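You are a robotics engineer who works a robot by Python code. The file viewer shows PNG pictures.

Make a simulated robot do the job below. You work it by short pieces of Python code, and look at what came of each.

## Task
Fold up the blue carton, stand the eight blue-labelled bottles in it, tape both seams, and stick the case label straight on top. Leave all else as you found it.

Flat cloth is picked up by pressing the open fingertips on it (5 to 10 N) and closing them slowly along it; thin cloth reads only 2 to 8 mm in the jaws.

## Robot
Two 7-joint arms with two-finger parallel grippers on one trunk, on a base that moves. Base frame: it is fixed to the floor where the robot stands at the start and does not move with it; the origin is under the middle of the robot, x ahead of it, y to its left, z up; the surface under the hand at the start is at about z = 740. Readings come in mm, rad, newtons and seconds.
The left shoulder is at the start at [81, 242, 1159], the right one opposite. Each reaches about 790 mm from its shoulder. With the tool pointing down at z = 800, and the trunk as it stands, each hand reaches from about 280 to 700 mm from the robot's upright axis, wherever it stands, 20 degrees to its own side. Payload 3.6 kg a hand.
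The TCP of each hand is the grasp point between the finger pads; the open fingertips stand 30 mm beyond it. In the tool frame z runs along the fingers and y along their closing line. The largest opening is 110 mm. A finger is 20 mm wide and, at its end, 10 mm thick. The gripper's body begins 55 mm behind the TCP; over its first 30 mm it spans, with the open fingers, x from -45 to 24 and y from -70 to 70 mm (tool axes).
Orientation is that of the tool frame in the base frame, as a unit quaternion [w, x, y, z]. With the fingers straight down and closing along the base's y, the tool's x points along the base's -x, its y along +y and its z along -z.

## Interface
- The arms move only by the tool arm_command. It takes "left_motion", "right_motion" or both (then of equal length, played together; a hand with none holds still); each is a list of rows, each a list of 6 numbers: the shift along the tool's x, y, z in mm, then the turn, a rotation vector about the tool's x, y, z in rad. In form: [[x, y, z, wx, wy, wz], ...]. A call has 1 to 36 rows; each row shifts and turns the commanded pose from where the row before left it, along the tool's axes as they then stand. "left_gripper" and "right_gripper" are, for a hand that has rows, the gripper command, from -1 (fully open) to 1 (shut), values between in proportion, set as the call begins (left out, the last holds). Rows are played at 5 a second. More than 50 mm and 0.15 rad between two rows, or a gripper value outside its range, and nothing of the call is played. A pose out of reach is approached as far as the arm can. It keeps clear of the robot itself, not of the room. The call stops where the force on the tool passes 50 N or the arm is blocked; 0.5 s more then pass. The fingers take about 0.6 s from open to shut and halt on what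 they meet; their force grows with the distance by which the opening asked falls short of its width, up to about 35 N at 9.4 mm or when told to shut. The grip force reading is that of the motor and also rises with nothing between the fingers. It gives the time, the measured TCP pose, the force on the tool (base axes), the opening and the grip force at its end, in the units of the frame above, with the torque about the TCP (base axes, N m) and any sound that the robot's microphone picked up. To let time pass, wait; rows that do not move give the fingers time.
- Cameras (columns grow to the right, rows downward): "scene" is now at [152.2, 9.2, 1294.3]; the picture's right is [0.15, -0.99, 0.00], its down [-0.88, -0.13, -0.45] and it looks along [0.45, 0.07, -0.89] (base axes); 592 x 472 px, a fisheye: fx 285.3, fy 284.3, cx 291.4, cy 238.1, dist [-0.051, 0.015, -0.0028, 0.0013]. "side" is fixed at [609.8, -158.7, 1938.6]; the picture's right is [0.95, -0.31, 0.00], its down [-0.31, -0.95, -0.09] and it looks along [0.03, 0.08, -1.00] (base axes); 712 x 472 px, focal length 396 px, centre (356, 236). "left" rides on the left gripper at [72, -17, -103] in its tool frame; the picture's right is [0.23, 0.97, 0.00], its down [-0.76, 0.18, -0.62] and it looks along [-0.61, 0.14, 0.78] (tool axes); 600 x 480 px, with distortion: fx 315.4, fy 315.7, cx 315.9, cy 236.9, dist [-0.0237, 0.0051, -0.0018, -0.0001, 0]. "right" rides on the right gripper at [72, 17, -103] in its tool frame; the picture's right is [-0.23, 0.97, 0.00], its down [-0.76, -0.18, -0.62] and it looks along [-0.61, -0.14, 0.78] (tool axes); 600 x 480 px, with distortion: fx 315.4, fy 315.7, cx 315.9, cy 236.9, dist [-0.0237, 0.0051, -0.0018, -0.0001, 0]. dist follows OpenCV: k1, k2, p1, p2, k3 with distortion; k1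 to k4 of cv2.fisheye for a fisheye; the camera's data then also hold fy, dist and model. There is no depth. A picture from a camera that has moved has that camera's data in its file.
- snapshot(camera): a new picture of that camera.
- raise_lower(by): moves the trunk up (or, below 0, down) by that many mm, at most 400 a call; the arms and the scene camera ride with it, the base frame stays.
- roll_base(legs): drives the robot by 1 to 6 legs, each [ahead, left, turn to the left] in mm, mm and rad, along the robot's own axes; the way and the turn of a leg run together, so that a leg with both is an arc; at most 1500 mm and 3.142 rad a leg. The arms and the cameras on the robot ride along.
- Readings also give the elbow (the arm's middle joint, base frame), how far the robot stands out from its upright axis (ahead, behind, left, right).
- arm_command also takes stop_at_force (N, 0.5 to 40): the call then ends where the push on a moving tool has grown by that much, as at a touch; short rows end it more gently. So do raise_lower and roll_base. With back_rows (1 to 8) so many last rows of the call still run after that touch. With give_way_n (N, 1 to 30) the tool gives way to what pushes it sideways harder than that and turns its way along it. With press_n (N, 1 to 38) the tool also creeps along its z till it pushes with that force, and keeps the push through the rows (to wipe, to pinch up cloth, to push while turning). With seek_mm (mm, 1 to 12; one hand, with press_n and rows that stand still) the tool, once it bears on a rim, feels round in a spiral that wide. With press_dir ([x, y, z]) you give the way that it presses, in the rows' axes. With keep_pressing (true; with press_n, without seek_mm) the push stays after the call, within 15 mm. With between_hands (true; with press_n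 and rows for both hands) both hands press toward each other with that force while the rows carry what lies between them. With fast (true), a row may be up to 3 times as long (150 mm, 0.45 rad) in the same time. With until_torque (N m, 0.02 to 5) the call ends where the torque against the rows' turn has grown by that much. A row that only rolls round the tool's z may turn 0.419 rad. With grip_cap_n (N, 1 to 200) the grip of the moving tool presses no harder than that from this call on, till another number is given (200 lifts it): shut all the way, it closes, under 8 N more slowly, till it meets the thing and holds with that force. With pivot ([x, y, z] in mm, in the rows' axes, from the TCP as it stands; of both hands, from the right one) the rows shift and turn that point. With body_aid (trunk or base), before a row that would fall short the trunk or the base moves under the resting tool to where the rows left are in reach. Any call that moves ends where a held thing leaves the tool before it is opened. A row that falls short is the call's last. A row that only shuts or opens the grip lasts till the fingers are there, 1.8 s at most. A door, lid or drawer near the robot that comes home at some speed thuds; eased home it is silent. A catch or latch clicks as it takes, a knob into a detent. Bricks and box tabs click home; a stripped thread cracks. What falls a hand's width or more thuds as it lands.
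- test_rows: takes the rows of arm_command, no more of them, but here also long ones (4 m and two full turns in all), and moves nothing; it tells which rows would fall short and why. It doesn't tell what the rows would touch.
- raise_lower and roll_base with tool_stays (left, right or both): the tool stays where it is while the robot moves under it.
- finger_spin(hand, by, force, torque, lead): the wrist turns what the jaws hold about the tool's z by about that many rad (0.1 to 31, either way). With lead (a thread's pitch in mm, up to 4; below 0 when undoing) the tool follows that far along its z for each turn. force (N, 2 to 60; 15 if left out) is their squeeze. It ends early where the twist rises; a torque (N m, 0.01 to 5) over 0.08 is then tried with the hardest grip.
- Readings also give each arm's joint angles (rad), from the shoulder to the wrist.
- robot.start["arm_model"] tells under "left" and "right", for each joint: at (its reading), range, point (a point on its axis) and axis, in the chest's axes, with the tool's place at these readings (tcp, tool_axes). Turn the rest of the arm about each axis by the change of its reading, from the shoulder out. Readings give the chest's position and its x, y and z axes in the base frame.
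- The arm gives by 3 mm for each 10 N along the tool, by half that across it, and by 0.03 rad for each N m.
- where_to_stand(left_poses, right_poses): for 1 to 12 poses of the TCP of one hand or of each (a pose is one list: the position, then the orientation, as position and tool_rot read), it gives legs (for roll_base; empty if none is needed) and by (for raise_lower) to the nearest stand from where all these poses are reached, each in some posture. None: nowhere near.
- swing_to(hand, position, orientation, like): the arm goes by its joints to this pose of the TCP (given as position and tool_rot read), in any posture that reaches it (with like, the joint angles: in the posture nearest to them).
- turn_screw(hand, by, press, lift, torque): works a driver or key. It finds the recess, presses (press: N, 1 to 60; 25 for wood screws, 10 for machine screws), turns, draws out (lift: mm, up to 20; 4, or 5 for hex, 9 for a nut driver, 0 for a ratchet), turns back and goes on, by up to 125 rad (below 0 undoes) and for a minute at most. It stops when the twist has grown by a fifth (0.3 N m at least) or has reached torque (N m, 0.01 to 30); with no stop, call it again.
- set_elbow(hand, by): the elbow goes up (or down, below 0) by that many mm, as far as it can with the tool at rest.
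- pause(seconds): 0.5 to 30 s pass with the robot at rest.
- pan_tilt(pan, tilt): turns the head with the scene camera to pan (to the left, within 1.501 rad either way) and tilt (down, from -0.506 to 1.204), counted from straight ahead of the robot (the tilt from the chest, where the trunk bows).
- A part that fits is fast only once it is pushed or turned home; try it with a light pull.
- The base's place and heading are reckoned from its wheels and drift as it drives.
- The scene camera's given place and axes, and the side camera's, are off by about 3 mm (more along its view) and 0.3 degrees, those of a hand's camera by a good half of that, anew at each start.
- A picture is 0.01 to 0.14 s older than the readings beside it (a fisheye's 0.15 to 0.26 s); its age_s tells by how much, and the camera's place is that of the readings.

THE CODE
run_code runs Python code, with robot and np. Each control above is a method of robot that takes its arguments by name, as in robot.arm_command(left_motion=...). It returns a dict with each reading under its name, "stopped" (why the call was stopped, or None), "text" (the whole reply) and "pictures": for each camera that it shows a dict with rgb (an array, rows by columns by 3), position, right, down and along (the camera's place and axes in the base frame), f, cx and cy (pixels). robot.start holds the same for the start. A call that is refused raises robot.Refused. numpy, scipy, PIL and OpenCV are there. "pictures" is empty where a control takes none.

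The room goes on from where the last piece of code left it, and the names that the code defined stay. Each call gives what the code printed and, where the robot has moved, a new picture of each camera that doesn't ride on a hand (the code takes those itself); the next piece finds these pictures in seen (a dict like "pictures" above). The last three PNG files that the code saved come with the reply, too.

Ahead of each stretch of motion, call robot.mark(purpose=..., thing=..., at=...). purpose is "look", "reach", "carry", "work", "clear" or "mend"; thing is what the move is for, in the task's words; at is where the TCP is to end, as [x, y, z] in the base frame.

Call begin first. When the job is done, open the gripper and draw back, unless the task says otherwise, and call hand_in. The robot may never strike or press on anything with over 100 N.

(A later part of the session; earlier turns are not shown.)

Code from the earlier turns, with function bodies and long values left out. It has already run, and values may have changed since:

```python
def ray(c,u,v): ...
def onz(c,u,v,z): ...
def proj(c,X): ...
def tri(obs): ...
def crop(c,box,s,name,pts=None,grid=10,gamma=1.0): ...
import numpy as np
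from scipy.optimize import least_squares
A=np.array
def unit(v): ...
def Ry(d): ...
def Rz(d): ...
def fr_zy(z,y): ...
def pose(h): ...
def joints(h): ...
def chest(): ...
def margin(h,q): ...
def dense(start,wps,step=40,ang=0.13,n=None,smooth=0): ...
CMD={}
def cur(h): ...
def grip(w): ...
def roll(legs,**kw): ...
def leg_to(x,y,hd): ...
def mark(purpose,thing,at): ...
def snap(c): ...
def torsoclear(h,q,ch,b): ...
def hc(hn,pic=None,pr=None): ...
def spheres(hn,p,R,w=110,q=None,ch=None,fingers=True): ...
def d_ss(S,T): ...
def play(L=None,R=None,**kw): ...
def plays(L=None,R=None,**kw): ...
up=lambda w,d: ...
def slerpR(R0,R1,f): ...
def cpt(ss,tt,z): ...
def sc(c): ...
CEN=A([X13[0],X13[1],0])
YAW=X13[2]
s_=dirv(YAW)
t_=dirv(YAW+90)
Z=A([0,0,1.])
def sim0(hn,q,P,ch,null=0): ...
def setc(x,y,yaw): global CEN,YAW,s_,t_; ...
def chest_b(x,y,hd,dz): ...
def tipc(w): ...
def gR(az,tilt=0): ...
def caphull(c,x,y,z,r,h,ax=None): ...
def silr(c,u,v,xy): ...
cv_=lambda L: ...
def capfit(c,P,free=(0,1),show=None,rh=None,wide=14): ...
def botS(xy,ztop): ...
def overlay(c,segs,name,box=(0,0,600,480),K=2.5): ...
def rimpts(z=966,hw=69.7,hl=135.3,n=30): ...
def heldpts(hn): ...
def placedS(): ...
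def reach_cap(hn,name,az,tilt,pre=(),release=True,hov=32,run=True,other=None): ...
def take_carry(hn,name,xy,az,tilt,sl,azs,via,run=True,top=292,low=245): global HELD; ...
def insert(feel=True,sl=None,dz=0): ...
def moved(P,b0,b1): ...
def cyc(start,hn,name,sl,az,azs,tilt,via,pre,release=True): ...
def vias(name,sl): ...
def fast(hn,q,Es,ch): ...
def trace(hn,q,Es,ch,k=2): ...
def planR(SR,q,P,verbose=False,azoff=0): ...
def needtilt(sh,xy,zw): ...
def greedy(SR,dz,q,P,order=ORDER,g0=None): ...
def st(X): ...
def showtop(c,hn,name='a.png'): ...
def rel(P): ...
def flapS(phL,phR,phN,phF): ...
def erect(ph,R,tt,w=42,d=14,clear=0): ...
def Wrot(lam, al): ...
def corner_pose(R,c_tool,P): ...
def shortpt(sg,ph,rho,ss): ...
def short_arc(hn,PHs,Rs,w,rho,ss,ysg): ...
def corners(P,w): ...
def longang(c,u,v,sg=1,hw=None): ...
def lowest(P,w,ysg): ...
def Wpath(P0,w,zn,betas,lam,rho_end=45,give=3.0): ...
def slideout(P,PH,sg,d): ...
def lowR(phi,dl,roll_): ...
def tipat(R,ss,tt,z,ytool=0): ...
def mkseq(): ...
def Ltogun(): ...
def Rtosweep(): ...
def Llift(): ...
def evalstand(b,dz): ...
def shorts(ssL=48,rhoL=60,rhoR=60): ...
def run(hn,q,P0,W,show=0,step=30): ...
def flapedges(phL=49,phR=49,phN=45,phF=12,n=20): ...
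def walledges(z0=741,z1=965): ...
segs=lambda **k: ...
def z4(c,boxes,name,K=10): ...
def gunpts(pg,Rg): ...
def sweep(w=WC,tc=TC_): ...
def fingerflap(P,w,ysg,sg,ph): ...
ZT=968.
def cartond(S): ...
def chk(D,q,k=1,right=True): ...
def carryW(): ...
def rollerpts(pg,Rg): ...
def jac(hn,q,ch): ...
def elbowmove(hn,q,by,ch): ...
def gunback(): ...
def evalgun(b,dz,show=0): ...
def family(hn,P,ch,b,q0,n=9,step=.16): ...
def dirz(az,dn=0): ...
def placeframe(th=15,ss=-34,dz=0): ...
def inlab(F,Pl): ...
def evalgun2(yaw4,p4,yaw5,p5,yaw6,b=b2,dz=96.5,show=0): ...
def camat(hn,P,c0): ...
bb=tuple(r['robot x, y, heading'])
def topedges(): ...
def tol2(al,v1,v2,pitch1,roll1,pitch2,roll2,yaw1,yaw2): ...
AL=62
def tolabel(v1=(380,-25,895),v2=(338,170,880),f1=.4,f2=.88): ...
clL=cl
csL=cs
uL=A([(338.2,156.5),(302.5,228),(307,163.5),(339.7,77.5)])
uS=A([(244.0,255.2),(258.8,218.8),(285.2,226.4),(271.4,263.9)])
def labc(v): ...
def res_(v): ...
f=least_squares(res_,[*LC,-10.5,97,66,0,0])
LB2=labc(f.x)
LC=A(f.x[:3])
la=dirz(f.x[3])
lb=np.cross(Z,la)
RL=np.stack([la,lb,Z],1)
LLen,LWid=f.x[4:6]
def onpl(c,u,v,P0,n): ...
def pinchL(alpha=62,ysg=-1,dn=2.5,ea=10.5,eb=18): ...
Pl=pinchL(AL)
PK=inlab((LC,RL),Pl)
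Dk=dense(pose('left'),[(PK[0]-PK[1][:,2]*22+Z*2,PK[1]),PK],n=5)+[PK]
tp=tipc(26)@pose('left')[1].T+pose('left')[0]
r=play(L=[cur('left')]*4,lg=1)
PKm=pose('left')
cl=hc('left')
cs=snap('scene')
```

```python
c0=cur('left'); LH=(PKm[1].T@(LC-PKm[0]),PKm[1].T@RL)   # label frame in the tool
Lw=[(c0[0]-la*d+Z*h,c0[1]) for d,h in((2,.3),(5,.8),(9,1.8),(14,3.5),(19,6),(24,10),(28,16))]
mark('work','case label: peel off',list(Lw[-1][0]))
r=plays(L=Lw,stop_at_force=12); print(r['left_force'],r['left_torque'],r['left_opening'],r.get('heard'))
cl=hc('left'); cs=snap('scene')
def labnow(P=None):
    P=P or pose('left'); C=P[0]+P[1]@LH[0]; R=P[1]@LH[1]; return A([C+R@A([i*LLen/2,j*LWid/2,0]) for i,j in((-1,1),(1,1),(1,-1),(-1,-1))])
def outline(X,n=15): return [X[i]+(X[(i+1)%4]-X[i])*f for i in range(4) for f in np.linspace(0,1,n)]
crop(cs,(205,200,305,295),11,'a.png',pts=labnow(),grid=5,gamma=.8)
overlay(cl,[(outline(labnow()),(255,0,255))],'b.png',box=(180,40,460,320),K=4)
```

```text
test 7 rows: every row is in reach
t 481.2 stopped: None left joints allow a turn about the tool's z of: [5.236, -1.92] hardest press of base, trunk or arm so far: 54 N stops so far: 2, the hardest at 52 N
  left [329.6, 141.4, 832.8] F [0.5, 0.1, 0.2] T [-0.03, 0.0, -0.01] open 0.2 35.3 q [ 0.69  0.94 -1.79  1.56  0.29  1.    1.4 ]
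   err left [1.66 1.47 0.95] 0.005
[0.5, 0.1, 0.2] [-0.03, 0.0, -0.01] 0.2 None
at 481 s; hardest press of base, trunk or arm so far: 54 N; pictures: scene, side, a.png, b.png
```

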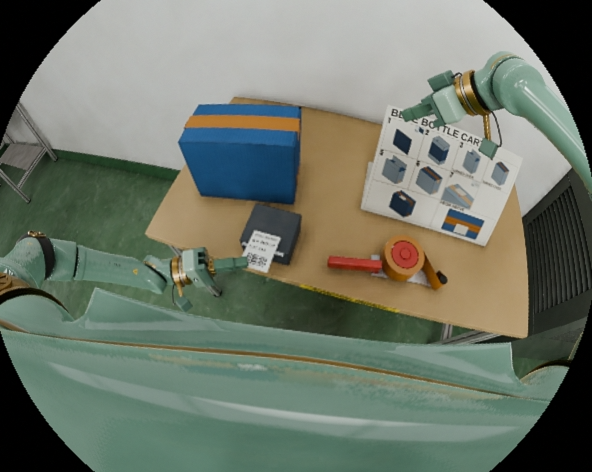

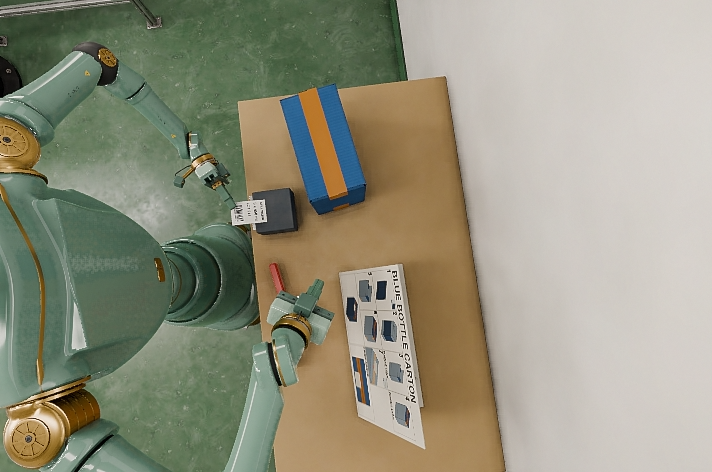

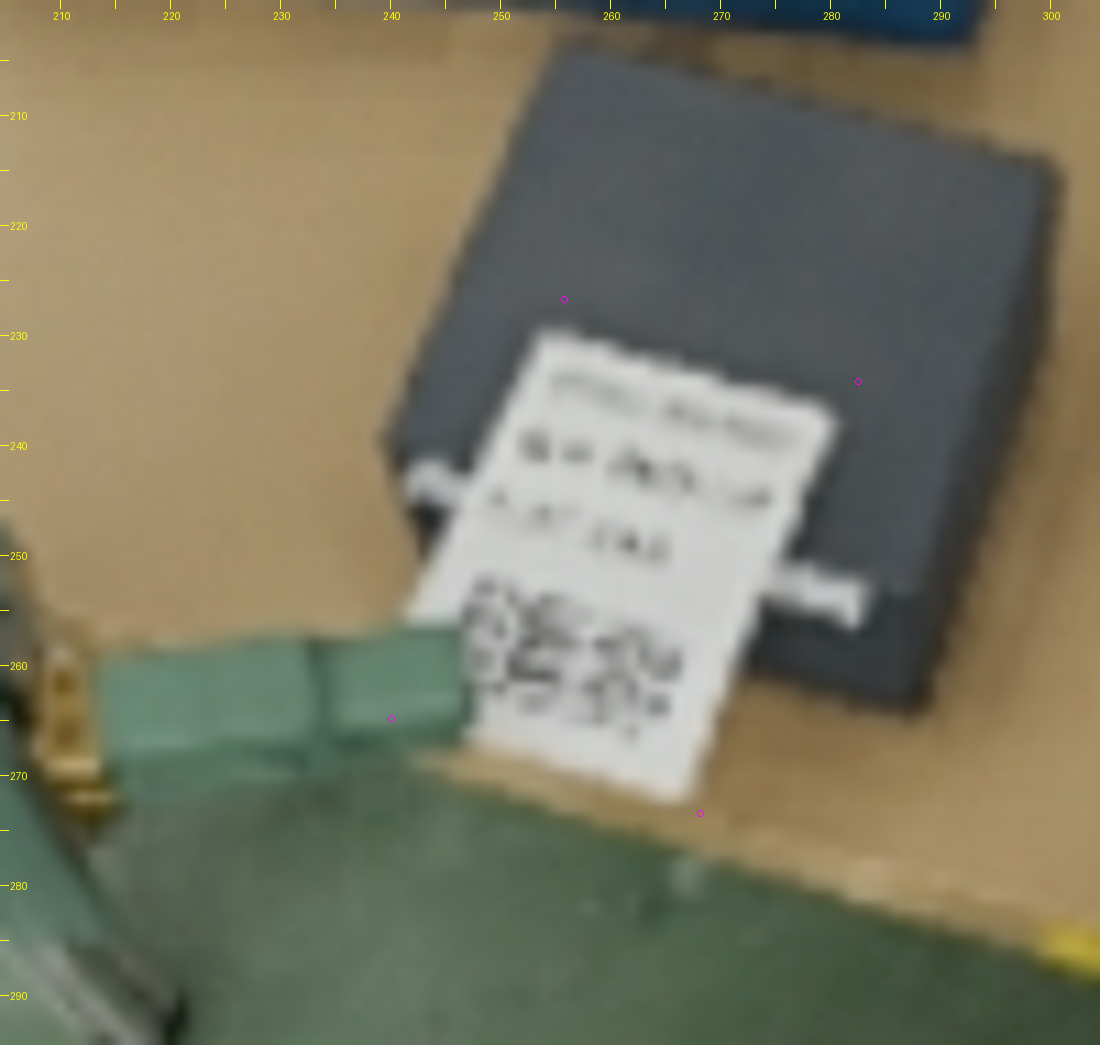

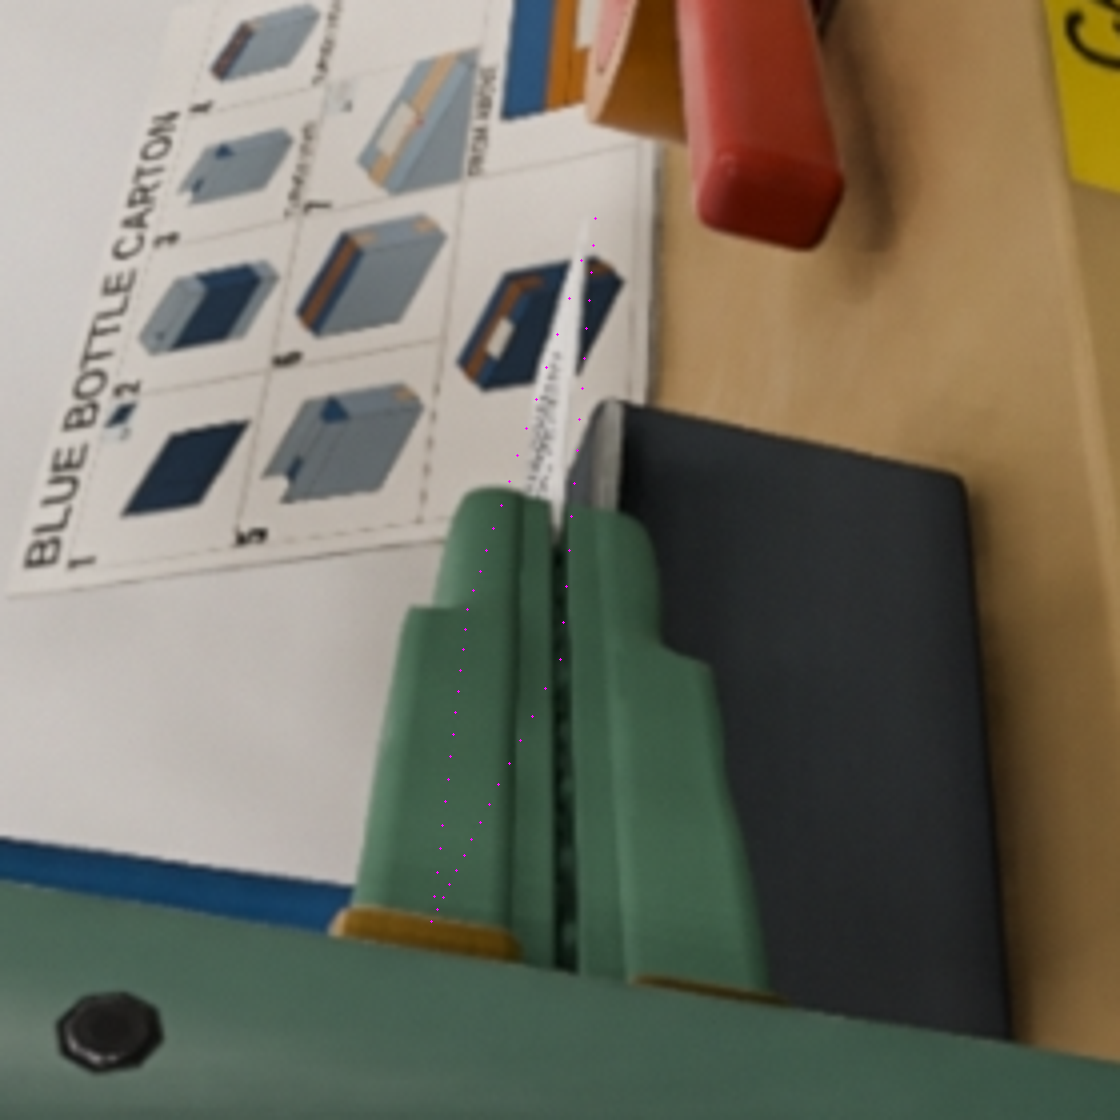

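```python
c0=cur('left'); Rpl=inlab(placeframe(),Pl)[1]
W=[(c0[0]+[0,10,50],c0[1]),(A([385,168,985.]),slerpR(c0[1],Rpl,.2))]
D=dense(c0,W,32,.1,smooth=20)
mark('carry','case label',list(cpt(-60,-45,990)))
r=plays(L=D+[D[-1]]*2)
cl=hc('left'); cs=snap('scene'); cr=hc('right'); cd=snap('side')
X=labnow(); uv=proj(cs,X); u0,v0=uv.mean(0).astype(int)
crop(cs,(u0-55,v0-50,u0+55,v0+50),10,'a.png',pts=X,grid=5,gamma=.8)
overlay(cl,[(outline(X),(255,0,255))],'b.png',box=(220,40,500,320),K=4)
print(proj(cr,X).round(),proj(sc(cd),X).round()); overlay(cr,[(outline(X),(255,0,255))],'c.png',K=2)
```

```text
test 8 rows: every row is in reach
t 483.2 stopped: None left_mean force: [0.24, -0.08, 0.3] right_mean force: [0.25, -0.36, -0.13] left joints allow a turn about the tool's z of: [6.283, -1.92] hardest press of base, trunk or arm so far: 54 N stops so far: 2, the hardest at 52 N
  left [386.7, 168.9, 986.2] F [0.3, -0.4, 0.5] T [-0.01, -0.02, -0.04] open 0.2 35.1 q [ 0.67  1.31 -1.46  2.17  1.08  0.51  1.1 ]
   err left [1.7 0.9 1.2] 0.005
[[666.  56.]
 [548. 115.]
 [519. 100.]
 [643.  28.]] [[232. 171.]
 [268. 154.]
 [279. 177.]
 [243. 194.]]
at 483 s; hardest press of base, trunk or arm so far: 54 N; pictures: scene, side, a.png, b.png, c.png
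```

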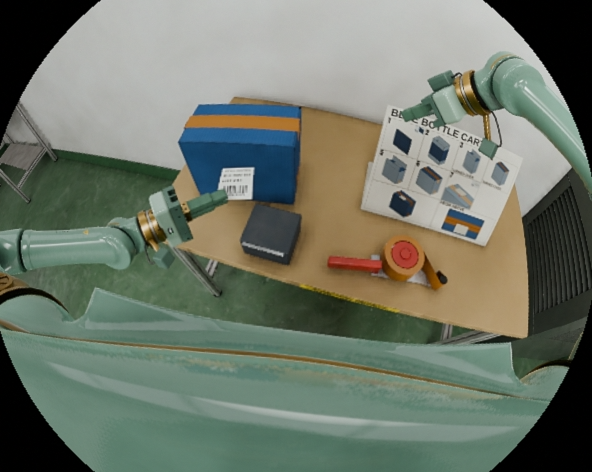

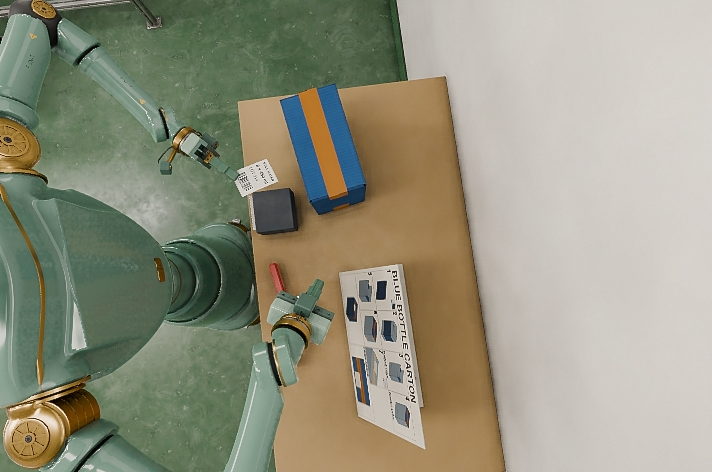

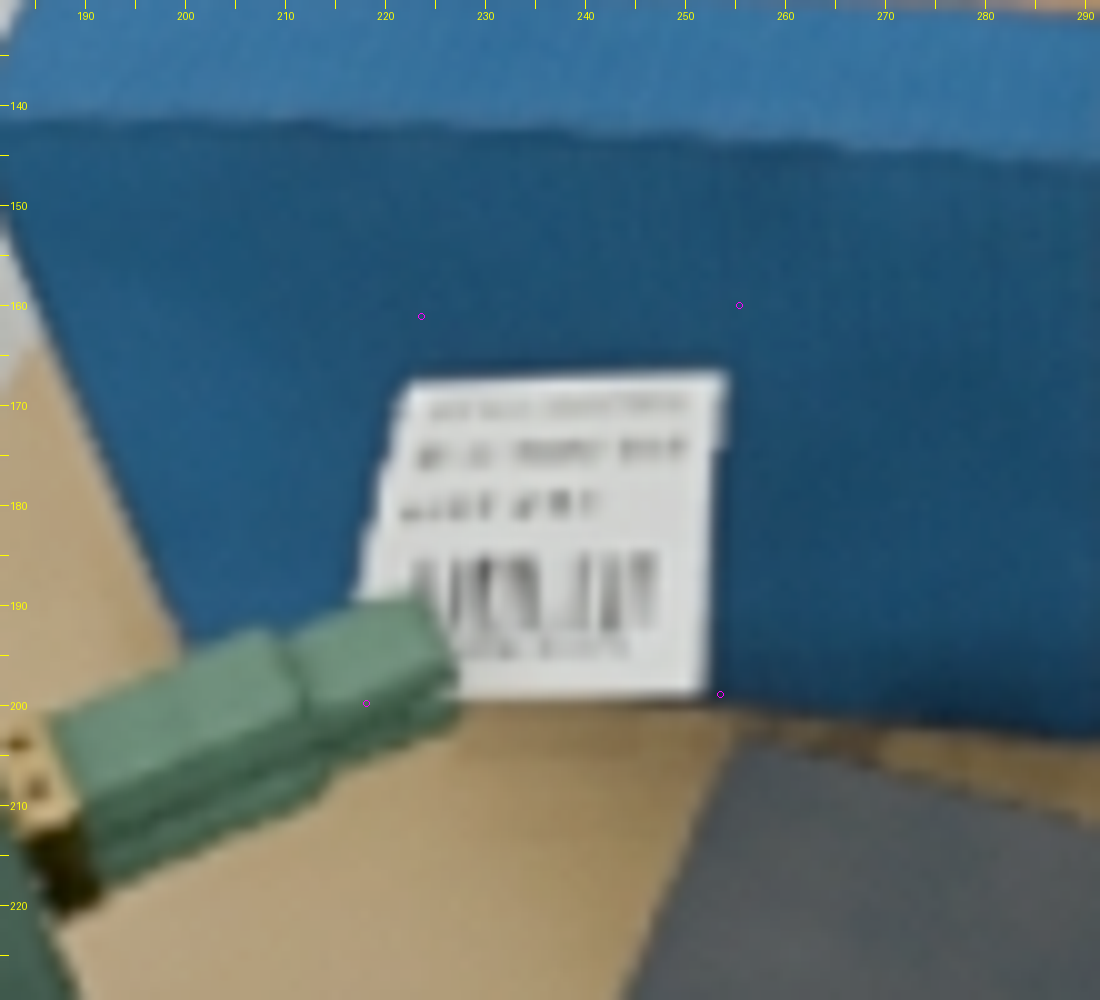

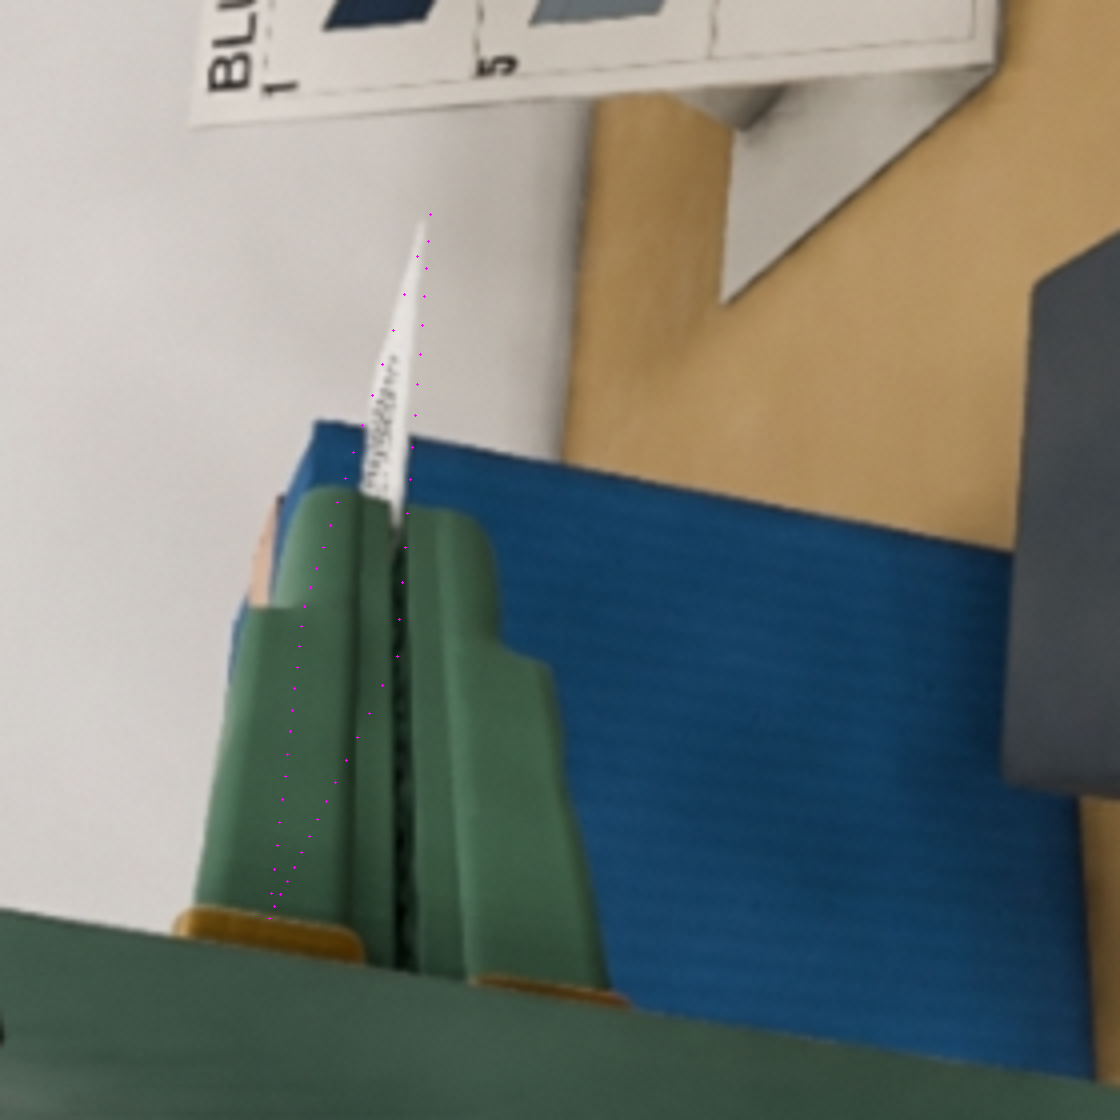

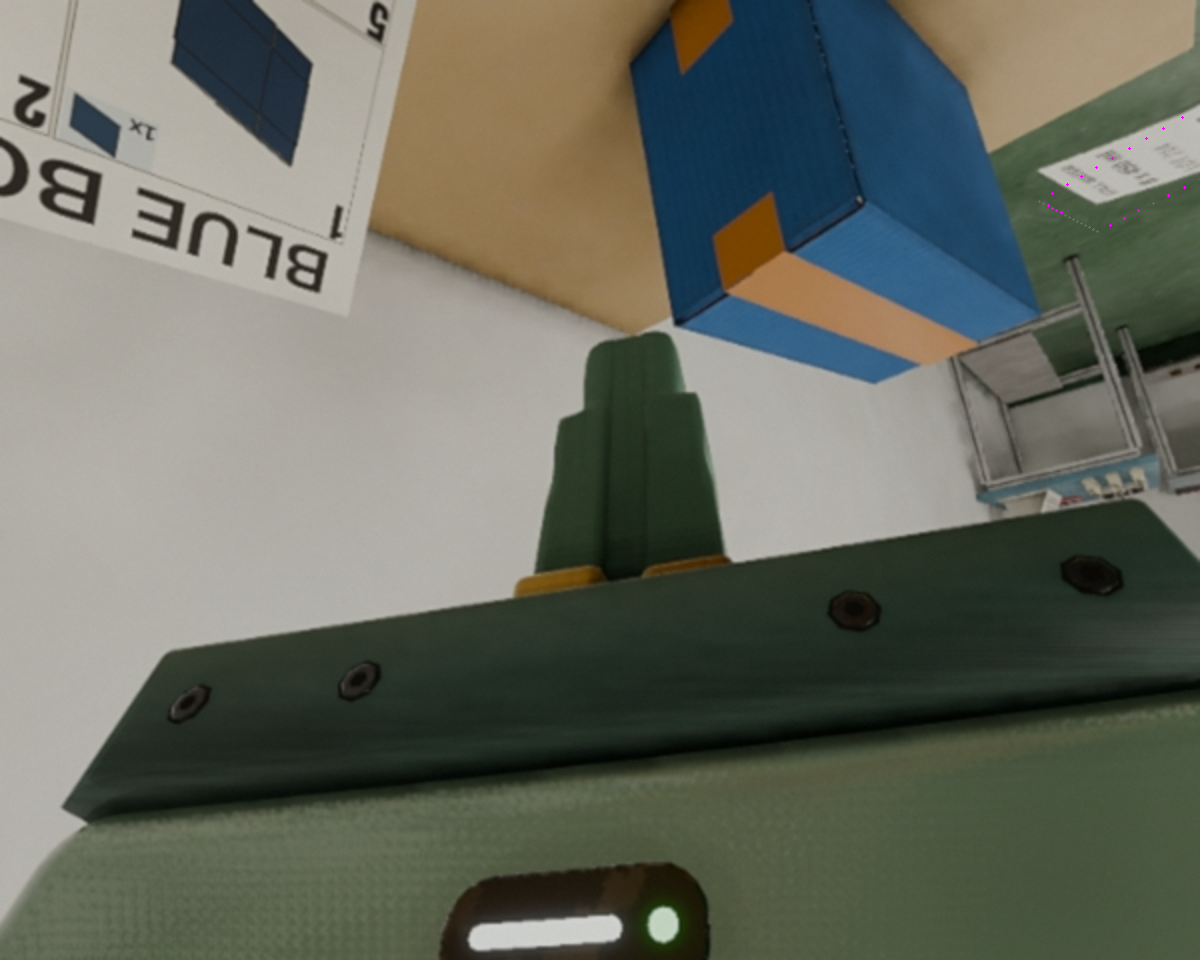

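```python
def shift(c,du,dv): d=dict(c); d['cx']=c['cx']+du; d['cy']=c['cy']+dv; return d
csb=shift(cs,-1.6,-.6)
E=[tri([(csb,222.3,167.5),(cr,1099/2,204/2)]),tri([(csb,254.3,166.5),(cr,1039/2,171/2)])]
Pm=pose('left'); Cn=Pm[0]+Pm[1]@LH[0]; Rn=Pm[1]@LH[1]
for X,e in E: print(((X-Cn)@Rn).round(1),e)
print('near right',((onpl(csb,251.9,198.8,Cn,Rn[:,2])-Cn)@Rn).round(1), 'tool y in label frame',LH[1].T@A([0,1,0]))
# refine the carton from the right camera
obs=[((280+232/4,652/4),1,-1),((280+610/4,405/4),-1,-1),((280+962/4,631/4),-1,1),((280+634/4,767/4),1,1)]
for (u,v),a,b_ in obs: print(st(onz(cr,u-.4,v-.4,967)))
```

```text
[ 44.1  33.  -15.5] [0.3, 0.3]
[ 44.4 -32.2 -15.4] [0.5, 0.5]
near right [-49.6 -31.9   0. ] tool y in label frame [-0.02  0.04 -1.  ]
[  70.8 -134.7]
[ -74.6 -134.7]
[-73.3 136.2]
[ 71.8 135.1]
at 483 s; hardest press of base, trunk or arm so far: 54 N; pictures: none, as the robot has not moved
```

```python
c_=CEN-s_*1.3+t_*.5; setc(c_[0],c_[1],YAW-.25); ch=chest()
LH2=(LH[0],LH[1])
def toolfor(C,R): Rt=R@LH[1].T; return C-Rt@LH[0],Rt
def placeP(gam=6,hp=21,ss=-35,tt=3.5):
    R0=np.stack([t_,-s_,Z],1); R=R0@Ry(gam); pin=A([-38.,0,0])
    C=cpt(ss,tt-38,ZT+hp)-R@pin; return toolfor(C,R)
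FIN=A([[x,y,z] for x in(-10,10) for y,z in((9.5,30),(9.5,8),(15,7),(17,-10),(22,-30),(24,-50))])
def lowfinger(P,w=0):
    X=(FIN+[0,w/2,0])@P[1].T+P[0]; q=np.c_[(X-CEN)@s_,(X-CEN)@t_,X[:,2]-ZT]; return q
PP=placeP(); print(PP[0].round(1),PP[1][:,2].round(2)); print(lowfinger(PP).round())
Dl=dense(pose('left'),[(A([470,165,1030.]),slerpR(pose('left')[1],PP[1],.5)),up(PP,28),PP],30,.1,smooth=20); oL=sim0('left',joints('left'),Dl,ch); qLp=oL[-1][0]
print(qLp,round(torsoclear('left',qLp,ch,bb)),min(np.min(margin('left',x[0])) for x in oL))
SLp=spheres('left',*PP,w=0,q=qLp,ch=ch)
def pressP(az,lam,ro,ss,tt,z=None,w=0):
    R=gR(az,lam)@Rz(ro); C=tipc(w)@R.T; k=np.argmin(C[:,2]); m=C[np.argsort(C[:,2])[:2]]; e=m.mean(0) if m[1,2]-m[0,2]<1.5 else m[0]
    return cpt(ss,tt,ZT+.3 if z is None else z)-A([e[0],e[1],C[k,2]]),R
out=[]; qR=joints('right'); r0=pose('right')
for az in(45,55,65,75):
    for lam in(25,32,40,48):
        for ro in(-90,-60,-30,0,30,60,90):
            P=pressP(az,lam,ro,-24,36); q,ep,er=sim0('right',qR,dense(r0,[up(P,60),P],60,.25),ch)[-1]
            if ep<1:
                S=spheres('right',*P,w=0,q=q,ch=ch); out.append((round(d_ss(S,SLp)),az,lam,ro,round(float(q[3]),2),round(float(np.min(margin('right',q))),2),round(cartond(spheres('right',*P,w=0,fingers=False)))))
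out.sort(reverse=True); print(out[:25])
```

```text
[551.8 128.3 992. ] [ 0.88  0.46 -0.09]
[[ -55.  -26.   11.]
 [ -74.  -37.   13.]
 [ -75.  -38.    8.]
 [ -90.  -46.    7.]
 [-108.  -56.    4.]
 [-126.  -65.    4.]
 [ -45.  -44.   13.]
 [ -65.  -54.   15.]
 [ -66.  -55.    9.]
 [ -81.  -63.    9.]
 [ -99.  -73.    6.]
 [-116.  -83.    6.]]
[ 0.64  0.3  -1.1   1.69  1.64  1.96 -0.65] 113 0.21913524352216296
[(6, 55, 48, -30, 0.69, 0.1, 25), (4, 65, 48, -30, 0.49, 0.03, 23), (3, 45, 48, -60, 0.78, 0.08, 36), (-3, 55, 48, -60, 0.72, 0.1, 30), (-3, 45, 48, 30, 0.78, 0.08, 36), (-10, 65, 48, 60, 0.49, 0.04, 26), (-11, 55, 48, 60, 0.69, 0.1, 26), (-12, 65, 48, 0, 0.55, 0.06, 30), (-13, 65, 48, -60, 0.56, 0.06, 27), (-13, 55, 48, 30, 0.72, 0.1, 36), (-13, 45, 48, 60, 0.77, 0.09, 27), (-14, 45, 48, 90, 0.79, 0.1, 25), (-14, 45, 48, -90, 0.79, 0.1, 25), (-15, 55, 48, 90, 0.72, 0.11, 23), (-15, 55, 48, -90, 0.72, 0.11, 23), (-16, 65, 48, 90, 0.55, 0.07, 23), (-16, 65, 48, -90, 0.55, 0.06, 23), (-19, 45, 48, -30, 0.77, 0.09, 36), (-26, 55, 48, 0, 0.72, 0.11, 45), (-28, 45, 48, 0, 0.79, 0.1, 49), (-29, 65, 48, 30, 0.56, 0.06, 36)]
at 483 s; hardest press of base, trunk or arm so far: 54 N; pictures: none, as the robot has not moved
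```

```python
SLh=spheres('left',*PP,w=0)
cand=[]
for az in(40,55,70,85):
    for lam in(12,20,28,36):
        for ro in(-90,-60,-30,0,30,60,90):
            P=pressP(az,lam,ro,-26,36); cand.append((round(d_ss(spheres('right',*P,w=0),SLp)),az,lam,ro,P))
cand=[c for c in cand if c[0]>=18]; print(len(cand),[c[:4] for c in cand])
def wristd(P,ch): 
    w=P[0]-P[1][:,2]*230; sh=ch[0]+ch[1]@A([0,-242,0]); return np.linalg.norm(w-sh)
for b in[(40,40,0),(40,70,0),(20,100,0),(30,40,.15),(20,60,.15),(10,20,.3),(0,60,.3),(-10,100,.15),(0,130,0)]:
    c_=chest_b(*b,96.5); l1=moved(pose('left'),bb,b)
    Dl=dense(l1,[(A([470,175,1030.]),slerpR(l1[1],PP[1],.5)),up(PP,28),PP],40,.14,smooth=20); oL=sim0('left',joints('left'),Dl,c_); q=oL[-1][0]
    cc=min(cand,key=lambda c:wristd(c[4],c_)); r1=moved(r0,bb,b); qq,ep,er=sim0('right',qR,dense(r1,[up(cc[4],60),cc[4]],60,.25),c_)[-1]
    print(b,'L',q.round(2),'e%.1f'%max(x[1] for x in oL),'tor',round(min(torsoclear('left',x[0],c_,b) for x in oL)),'| R',cc[:4],round(wristd(cc[4],c_)),qq.round(2),round(ep,1))
```

```text
71 [(43, 40, 12, -90), (58, 40, 12, -60), (39, 40, 12, -30), (36, 40, 12, 0), (50, 40, 12, 30), (44, 40, 12, 60), (43, 40, 12, 90), (30, 40, 20, -90), (45, 40, 20, -60), (39, 40, 20, 30), (31, 40, 20, 60), (30, 40, 20, 90), (19, 40, 28, -90), (26, 40, 28, -60), (26, 40, 28, 30), (19, 40, 28, 60), (19, 40, 28, 90), (42, 55, 12, -90), (49, 55, 12, -60), (51, 55, 12, -30), (32, 55, 12, 0), (53, 55, 12, 30), (45, 55, 12, 60), (42, 55, 12, 90), (29, 55, 20, -90), (37, 55, 20, -60), (33, 55, 20, -30), (33, 55, 20, 30), (32, 55, 20, 60), (29, 55, 20, 90), (25, 55, 28, -60), (19, 55, 28, 60), (42, 70, 12, -90), (44, 70, 12, -60), (55, 70, 12, -30), (39, 70, 12, 0), (41, 70, 12, 30), (49, 70, 12, 60), (42, 70, 12, 90), (28, 70, 20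, -90), (31, 70, 20, -60), (43, 70, 20, -30), (20, 70, 20, 0), (20, 70, 20, 30), (37, 70, 20, 60), (28, 70, 20, 90), (18, 70, 28, -60), (31, 70, 28, -30), (26, 70, 28, 60), (18, 70, 36, -30), (44, 85, 12, -90), (44, 85, 12, -60), (50, 85, 12, -30), (53, 85, 12, 0), (39, 85, 12, 30), (55, 85, 12, 60), (44, 85, 12, 90), (32, 85, 20, -90), (33, 85, 20, -60), (38, 85, 20, -30), (42, 85, 20, 0), (24, 85, 20, 30), (41, 85, 20, 60), (32, 85, 20, 90), (22, 85, 28, -90), (21, 85, 28, -60), (26, 85, 28, -30), (36, 85, 28, 0), (24, 85, 28, 60), (22, 85, 28, 90), (29, 85, 36, 0)]
(40, 40, 0) L [ 0.54  0.11 -1.06  1.64  1.48  1.94 -0.72] e0.1 tor 47 | R (19, 40, 28, -90) 562 [ 1.48 -0.25 -1.61  0.86  1.53 -1.2  -0.73] 0.1
(40, 70, 0) L [ 0.54  0.02 -1.06  1.55  1.44  1.93 -0.72] e0.1 tor 35 | R (19, 40, 28, -90) 544 [ 1.49 -0.13 -1.62  1.03  1.51 -1.21 -0.68] 0.1
(20, 100, 0) L [ 0.62 -0.08 -1.08  1.39  1.47  1.92 -0.66] e0.2 tor 42 | R (19, 40, 28, -90) 544 [ 1.48 -0.07 -1.59  1.03  1.53 -1.21 -0.76] 0.1
(30, 40, 0.15) L [ 0.64 -0.02 -1.15  1.46  1.59  1.82 -0.61] e0.2 tor 51 | R (19, 40, 28, -90) 537 [ 1.5  -0.01 -1.62  1.09  1.49 -1.23 -0.57] 0.0
(20, 60, 0.15) L [ 0.67 -0.09 -1.16  1.36  1.59  1.81 -0.58] e0.1 tor 50 | R (19, 40, 28, -90) 533 [ 1.49  0.04 -1.61  1.12  1.49 -1.23 -0.6 ] 0.0
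(10, 20, 0.3) L [ 0.75 -0.13 -1.24  1.27  1.75  1.66 -0.47] e0.1 tor 57 | R (18, 70, 36, -30) 530 [ 1.41  0.26 -1.48  1.15  1.63 -1.01 -0.29] 0.0
(0, 60, 0.3) L [ 0.77 -0.27 -1.25  1.08  1.72  1.65 -0.42] e0.1 tor 35 | R (19, 40, 28, -90) 514 [ 1.5   0.27 -1.6   1.26  1.47 -1.25 -0.52] 0.0
(-10, 100, 0.15) L [ 0.77 -0.25 -1.19  1.07  1.65  1.76 -0.46] e0.1 tor 41 | R (19, 40, 28, -90) 536 [ 1.48  0.13 -1.57  1.11  1.52 -1.21 -0.72] 0.0
(0, 130, 0) L [ 0.7  -0.18 -1.1   1.19  1.52  1.9  -0.58] e0.2 tor 51 | R (19, 40, 28, -90) 547 [ 1.47 -0.01 -1.56  1.02  1.55 -1.2  -0.85] 0.1
at 483 s; hardest press of base, trunk or arm so far: 54 N; pictures: none, as the robot has not moved
```

```python
good=[c for c in cand if c[0]>=28]
for b in[(12,-10,.15),(12,-10,.25),(12,15,.15),(12,15,.22),(5,30,.12),(0,20,.2),(15,40,.05)]:
    c_=chest_b(*b,96.5); l1=moved(pose('left'),bb,b)
    Dl=dense(l1,[(A([470,200,1030.]),slerpR(l1[1],PP[1],.45)),up(PP,28),PP],40,.14,smooth=20); oL=sim0('left',joints('left'),Dl,c_); q=oL[-1][0]
    SLq=spheres('left',*PP,w=0,q=q,ch=c_)
    print(b,'L',q.round(2),'e%.1f'%max(x[1] for x in oL),'tor',round(min(torsoclear('left',x[0],c_,b) for x in oL)))
    for cc in sorted(good,key=lambda c:wristd(c[4],c_))[:4]:
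        r1=moved(r0,bb,b); qq,ep,er=sim0('right',qR,dense(r1,[up(cc[4],60),cc[4]],60,.25),c_)[-1]
        print('      R',cc[:4],round(wristd(cc[4],c_)),qq.round(2),round(ep,1),round(d_ss(spheres('right',*cc[4],w=0,q=qq,ch=c_),SLq)))
```

```text
(12, -10, 0.15) L [ 0.71  0.12 -1.19  1.51  1.72  1.8  -0.56] e0.1 tor 95
      R (29, 85, 36, 0) 602 [ 1.44 -0.35 -1.31  0.19  2.05 -1.2  -0.65] 0.3 29
      R (31, 70, 28, -30) 603 [ 1.48 -0.38 -1.4   0.15  1.89 -1.19 -0.78] 35.1 31
      R (30, 40, 20, -90) 615 [ 1.49 -0.38 -1.46  0.21  1.67 -1.32 -1.04] 72.9 30
      R (30, 40, 20, 90) 615 [ 1.5  -0.38 -1.55  0.22  1.75 -1.31  2.11] 68.1 30
(12, -10, 0.25) L [ 0.75  0.02 -1.24  1.41  1.77  1.72 -0.5 ] e0.1 tor 84
      R (29, 85, 36, 0) 578 [ 1.4   0.01 -1.4   0.76  1.93 -1.12 -0.32] 0.1 29
      R (31, 70, 28, -30) 580 [ 1.46 -0.07 -1.49  0.72  1.79 -1.18 -0.42] 0.1 31
      R (30, 40, 20, -90) 592 [ 1.51 -0.23 -1.57  0.56  1.71 -1.34 -0.81] 0.0 30
      R (30, 40, 20, 90) 592 [ 1.54 -0.23 -1.68  0.56  1.81 -1.3   2.32] 0.0 30
(12, 15, 0.15) L [ 0.71  0.05 -1.19  1.45  1.69  1.81 -0.57] e0.1 tor 83
      R (31, 70, 28, -30) 589 [ 1.46 -0.19 -1.46  0.59  1.83 -1.2  -0.55] 0.0 31
      R (29, 85, 36, 0) 589 [ 1.41 -0.11 -1.38  0.61  1.99 -1.17 -0.44] 0.0 29
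      R (30, 40, 20, -90) 599 [ 1.5  -0.36 -1.55  0.4   1.73 -1.32 -0.96] 0.0 30
      R (30, 40, 20, 90) 599 [ 1.53 -0.36 -1.67  0.41  1.84 -1.29  2.18] 0.1 30
(12, 15, 0.22) L [ 0.74 -0.02 -1.22  1.38  1.72  1.75 -0.52] e0.1 tor 74
      R (29, 85, 36, 0) 573 [ 1.4   0.06 -1.41  0.83  1.94 -1.13 -0.32] 0.1 29
      R (31, 70, 28, -30) 573 [ 1.46 -0.02 -1.49  0.81  1.79 -1.19 -0.4 ] 0.1 31
      R (30, 40, 20, -90) 583 [ 1.51 -0.15 -1.58  0.71  1.7  -1.35 -0.77] 0.2 30
      R (30, 40, 20, 90) 583 [ 1.55 -0.15 -1.69  0.71  1.8  -1.3   2.37] 0.2 30
(5, 30, 0.12) L [ 0.72  0.03 -1.18  1.42  1.67  1.83 -0.57] e0.1 tor 84
      R (31, 70, 28, -30) 594 [ 1.46 -0.22 -1.45  0.51  1.86 -1.21 -0.63] 0.0 31
      R (29, 85, 36, 0) 595 [ 1.41 -0.16 -1.36  0.51  2.03 -1.2  -0.53] 0.0 29
      R (30, 40, 20, -90) 602 [ 1.5  -0.38 -1.54  0.3   1.75 -1.31 -1.06] 17.7 30
      R (30, 40, 20, 90) 602 [ 1.52 -0.38 -1.64  0.3   1.86 -1.29  2.08] 17.4 30
(0, 20, 0.2) L [ 0.76 -0.03 -1.22  1.33  1.74  1.75 -0.5 ] e0.1 tor 79
      R (31, 70, 28, -30) 585 [ 1.46 -0.08 -1.47  0.67  1.83 -1.2  -0.51] 0.1 31
      R (29, 85, 36, 0) 586 [ 1.41 -0.02 -1.38  0.68  1.99 -1.16 -0.42] 0.2 29
      R (30, 40, 20, -90) 594 [ 1.51 -0.23 -1.56  0.54  1.72 -1.34 -0.89] 0.2 30
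      R (30, 40, 20, 90) 594 [ 1.54 -0.23 -1.67  0.54  1.83 -1.29  2.24] 0.0 30
(15, 40, 0.05) L [ 0.66  0.07 -1.13  1.5   1.59  1.9  -0.64] e0.1 tor 77
      R (31, 70, 28, -30) 596 [ 1.46 -0.31 -1.44  0.44  1.87 -1.22 -0.68] 0.0 31
      R (29, 85, 36, 0) 598 [ 1.41 -0.25 -1.36  0.44  2.04 -1.22 -0.58] 0.1 29
      R (30, 40, 20, -90) 603 [ 1.5  -0.38 -1.56  0.3   1.77 -1.31 -1.07] 55.1 30
      R (30, 40, 20, 90) 603 [ 1.51 -0.38 -1.63  0.3   1.84 -1.3   2.07] 54.8 30
at 483 s; hardest press of base, trunk or arm so far: 54 N; pictures: none, as the robot has not moved
```

```python
mark('carry','case label',list(PP[0]))
r=roll([leg_to(12,3,.27)]); bb=tuple(r['robot x, y, heading']); CMD.clear(); ch=chest()
cr=hc('right'); cl=hc('left'); cs=snap('scene')
overlay(cr,[(topedges(),(255,0,255)),(walledges(),(255,255,0))],'c.png',K=2)
overlay(cl,[(topedges(),(255,0,255)),(walledges(),(255,255,0))],'b.png',K=2)
```

```text
t 484.6 stopped: None hardest press of base, trunk or arm so far: 54 N stops so far: 2, the hardest at 52 N
  left [317.0, 283.6, 987.5] F [0.5, 0.0, -0.4] T [0.02, 0.01, 0.02] open 0.2 34.9 q [ 0.67  1.31 -1.46  2.17  1.08  0.51  1.11]
  right [546.3, -4.2, 1131.4] F [-0.5, -0.4, 0.0] T [0.02, -0.03, 0.01] open 0.1 26.8 q [ 1.64  0.92 -1.46  1.94  1.81 -1.18  0.48]
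  base [9.4, 2.2, 0.275]
at 485 s; hardest press of base, trunk or arm so far: 54 N; pictures: scene, side, c.png, b.png
```

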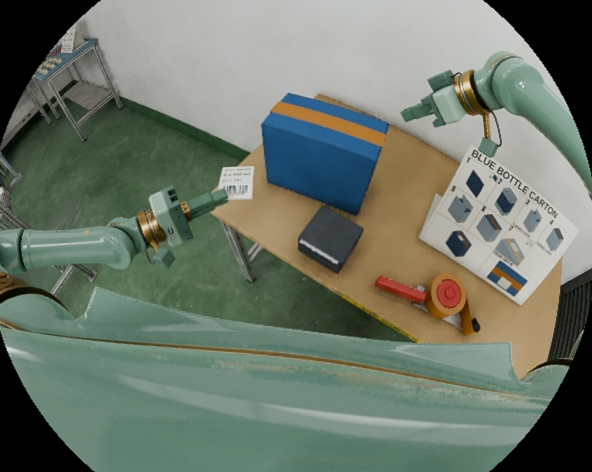

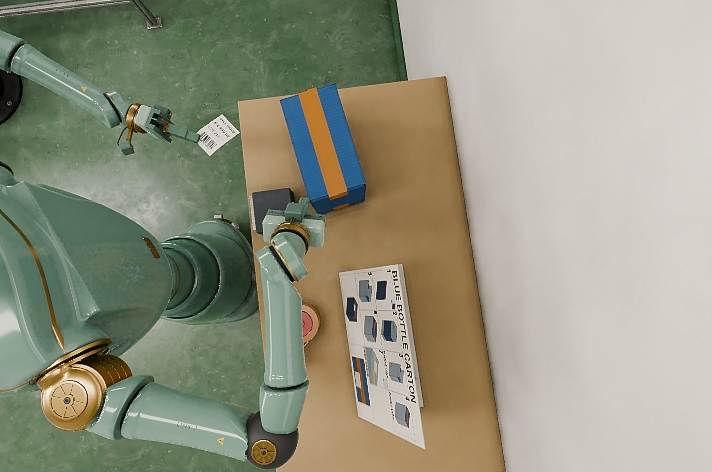

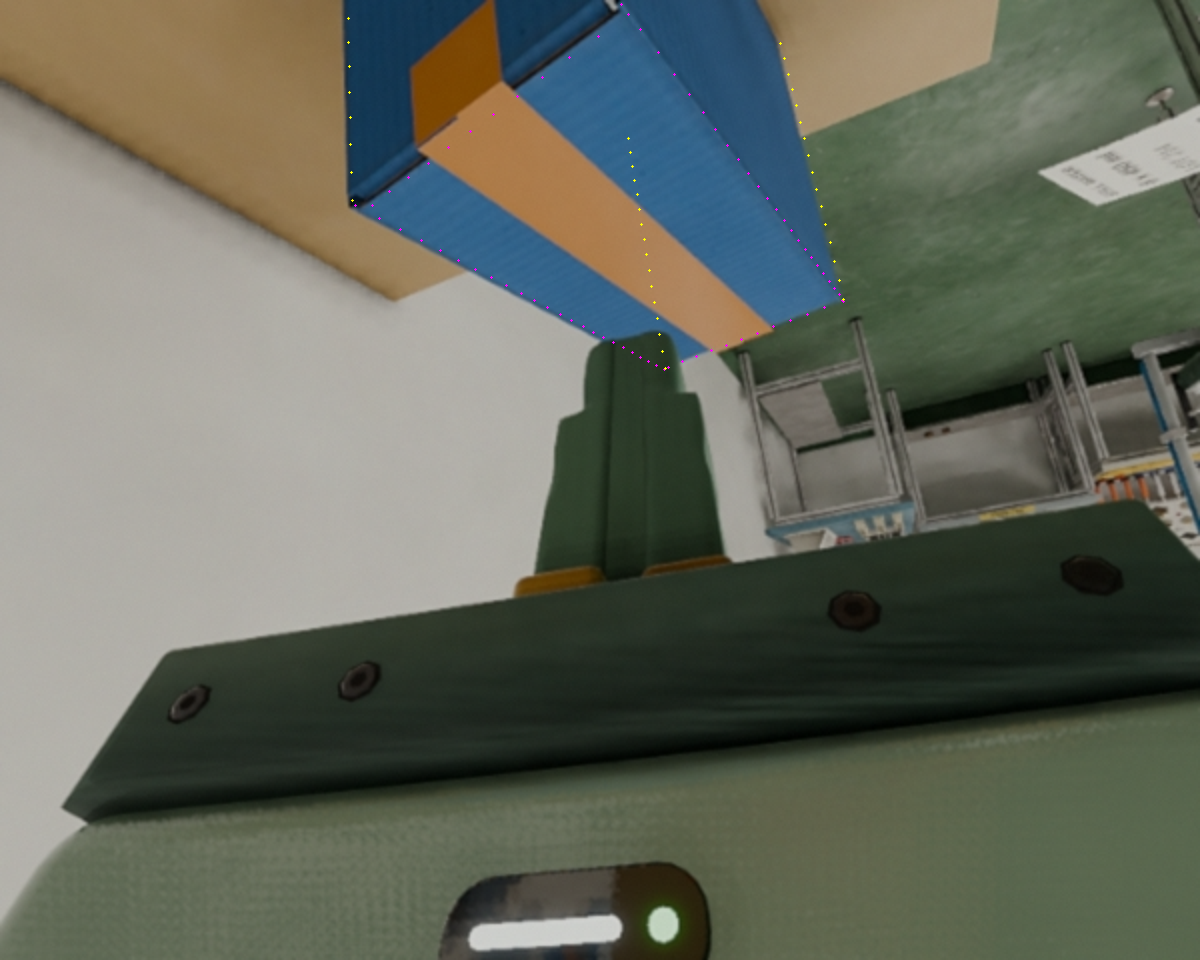

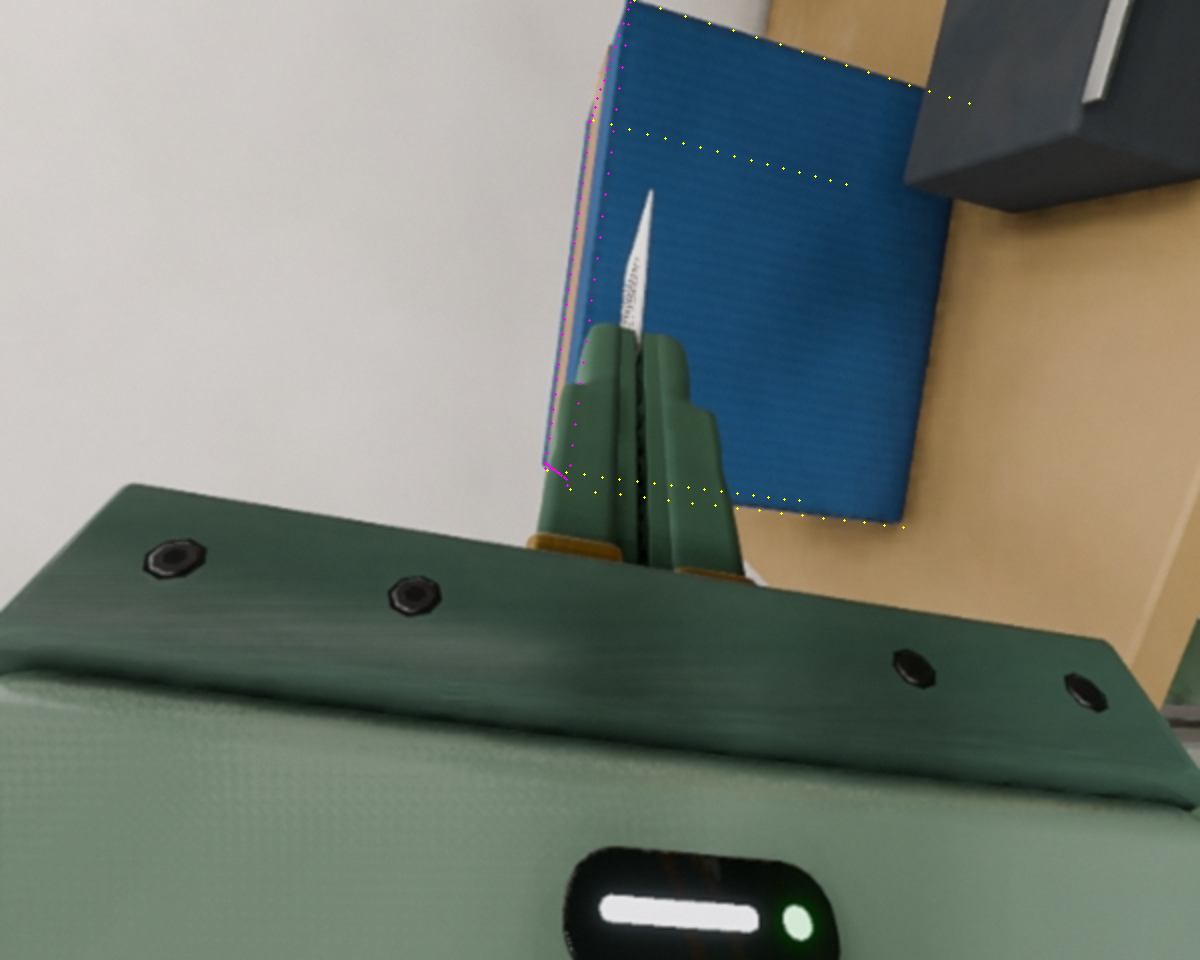

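```python
c_=CEN+s_*1.3; setc(c_[0],c_[1],YAW)
PP=placeP(gam=4,hp=21); PRp=pressP(70,28,-30,-28,37)
l1=pose('left'); r1=pose('right')
Dl=dense(l1,[(A([440,225,1035.]),slerpR(l1[1],PP[1],.5)),up(PP,22)],32,.1,smooth=40); n=len(Dl)
Dr=dense(r1,[(PRp[0]+[-12,-70,105],slerpR(r1[1],PRp[1],.6)),up(PRp,55)],n=n,smooth=30)
oL=sim0('left',joints('left'),Dl+[PP],ch); oR=sim0('right',joints('right'),Dr+[PRp],ch)
for i,(a,b_) in enumerate(zip(Dl+[PP],Dr+[PRp])):
    Sl=spheres('left',*a,w=0,q=oL[i][0],ch=ch); Sr=spheres('right',*b_,w=0,q=oR[i][0],ch=ch); X=labnow(a); X[1:3,2]-=15.5
    print(i,a[0].round(),oL[i][0].round(2),'tor',round(torsoclear('left',oL[i][0],ch,bb)),'cart',round(cartond(Sl)),'lab',round(cartond(np.c_[X,np.zeros(4)])),'LR',round(d_ss(Sl,Sr)),oR[i][0].round(2),round(oR[i][1],1))
print(corners(PRp,0),lowfinger(PP).round()[[0,1,2,3,6,7,8,9]])
```

```text
0 [338. 274. 995.] [ 0.6   1.24 -1.35  2.21  1.46  0.48  0.75] tor 168 cart 191 lab 96 LR 308 [ 1.64  0.85 -1.47  1.89  1.81 -1.19  0.45] 0.0
1 [ 358.  264. 1003.] [ 0.58  1.17 -1.3   2.24  1.8   0.54  0.38] tor 148 cart 171 lab 76 LR 275 [ 1.64  0.78 -1.47  1.82  1.81 -1.21  0.41] 0.0
2 [ 378.  254. 1011.] [ 0.62  1.08 -1.31  2.25  2.01  0.67  0.1 ] tor 129 cart 152 lab 59 LR 243 [ 1.64  0.71 -1.48  1.76  1.81 -1.22  0.37] 0.0
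3 [ 399.  245. 1019.] [ 0.66  0.98 -1.32  2.25  2.12  0.83 -0.1 ] tor 112 cart 135 lab 46 LR 210 [ 1.64  0.64 -1.48  1.68  1.82 -1.23  0.32] 0.0
4 [ 419.  235. 1027.] [ 0.69  0.88 -1.31  2.23  2.17  1.   -0.25] tor 98 cart 118 lab 40 LR 179 [ 1.64  0.57 -1.48  1.61  1.83 -1.24  0.27] 0.0
5 [ 439.  223. 1031.] [ 0.71  0.76 -1.3   2.19  2.16  1.15 -0.37] tor 87 cart 103 lab 40 LR 149 [ 1.63  0.5  -1.48  1.52  1.83 -1.25  0.21] 0.0
6 [ 459.  209. 1031.] [ 0.71  0.62 -1.28  2.12  2.11  1.29 -0.47] tor 79 cart 87 lab 40 LR 120 [ 1.63  0.43 -1.48  1.43  1.84 -1.26  0.15] 0.0
7 [ 478.  193. 1028.] [ 0.71  0.49 -1.27  2.02  2.04  1.41 -0.54] tor 76 cart 70 lab 37 LR 94 [ 1.62  0.36 -1.48  1.35  1.85 -1.27  0.08] 0.0
8 [ 497.  177. 1024.] [ 0.71  0.35 -1.25  1.9   1.97  1.51 -0.59] tor 79 cart 55 lab 33 LR 72 [ 1.61  0.29 -1.48  1.26  1.85 -1.28  0.  ] 0.0
9 [ 515.  160. 1021.] [ 0.71  0.22 -1.24  1.76  1.89  1.59 -0.62] tor 79 cart 43 lab 29 LR 57 [ 1.59  0.22 -1.48  1.16  1.84 -1.28 -0.08] 0.0
10 [ 534.  144. 1017.] [ 0.73  0.09 -1.22  1.6   1.81  1.66 -0.62] tor 77 cart 34 lab 25 LR 52 [ 1.57  0.15 -1.48  1.06  1.84 -1.28 -0.16] 0.0
11 [ 553.  128. 1014.] [ 0.75 -0.05 -1.21  1.41  1.74  1.71 -0.59] tor 71 cart 27 lab 21 LR 58 [ 1.56  0.06 -1.48  0.93  1.84 -1.29 -0.26] 0.0
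12 [553. 128. 992.] [ 0.74 -0.05 -1.23  1.34  1.74  1.69 -0.52] tor 70 cart 5 lab -1 LR 32 [ 1.47  0.04 -1.5   0.88  1.77 -1.18 -0.33] 0.1
[[-14.  56. 980.]
 [-32.  54. 976.]
 [-10.  39. 973.]
 [-28.  37. 968.]] [[-55. -26.  11.]
 [-74. -36.  13.]
 [-75. -37.   7.]
 [-90. -45.   7.]
 [-45. -44.  12.]
 [-65. -54.  14.]
 [-66. -55.   9.]
 [-81. -63.   8.]]
at 485 s; hardest press of base, trunk or arm so far: 54 N; pictures: none, as the robot has not moved
```

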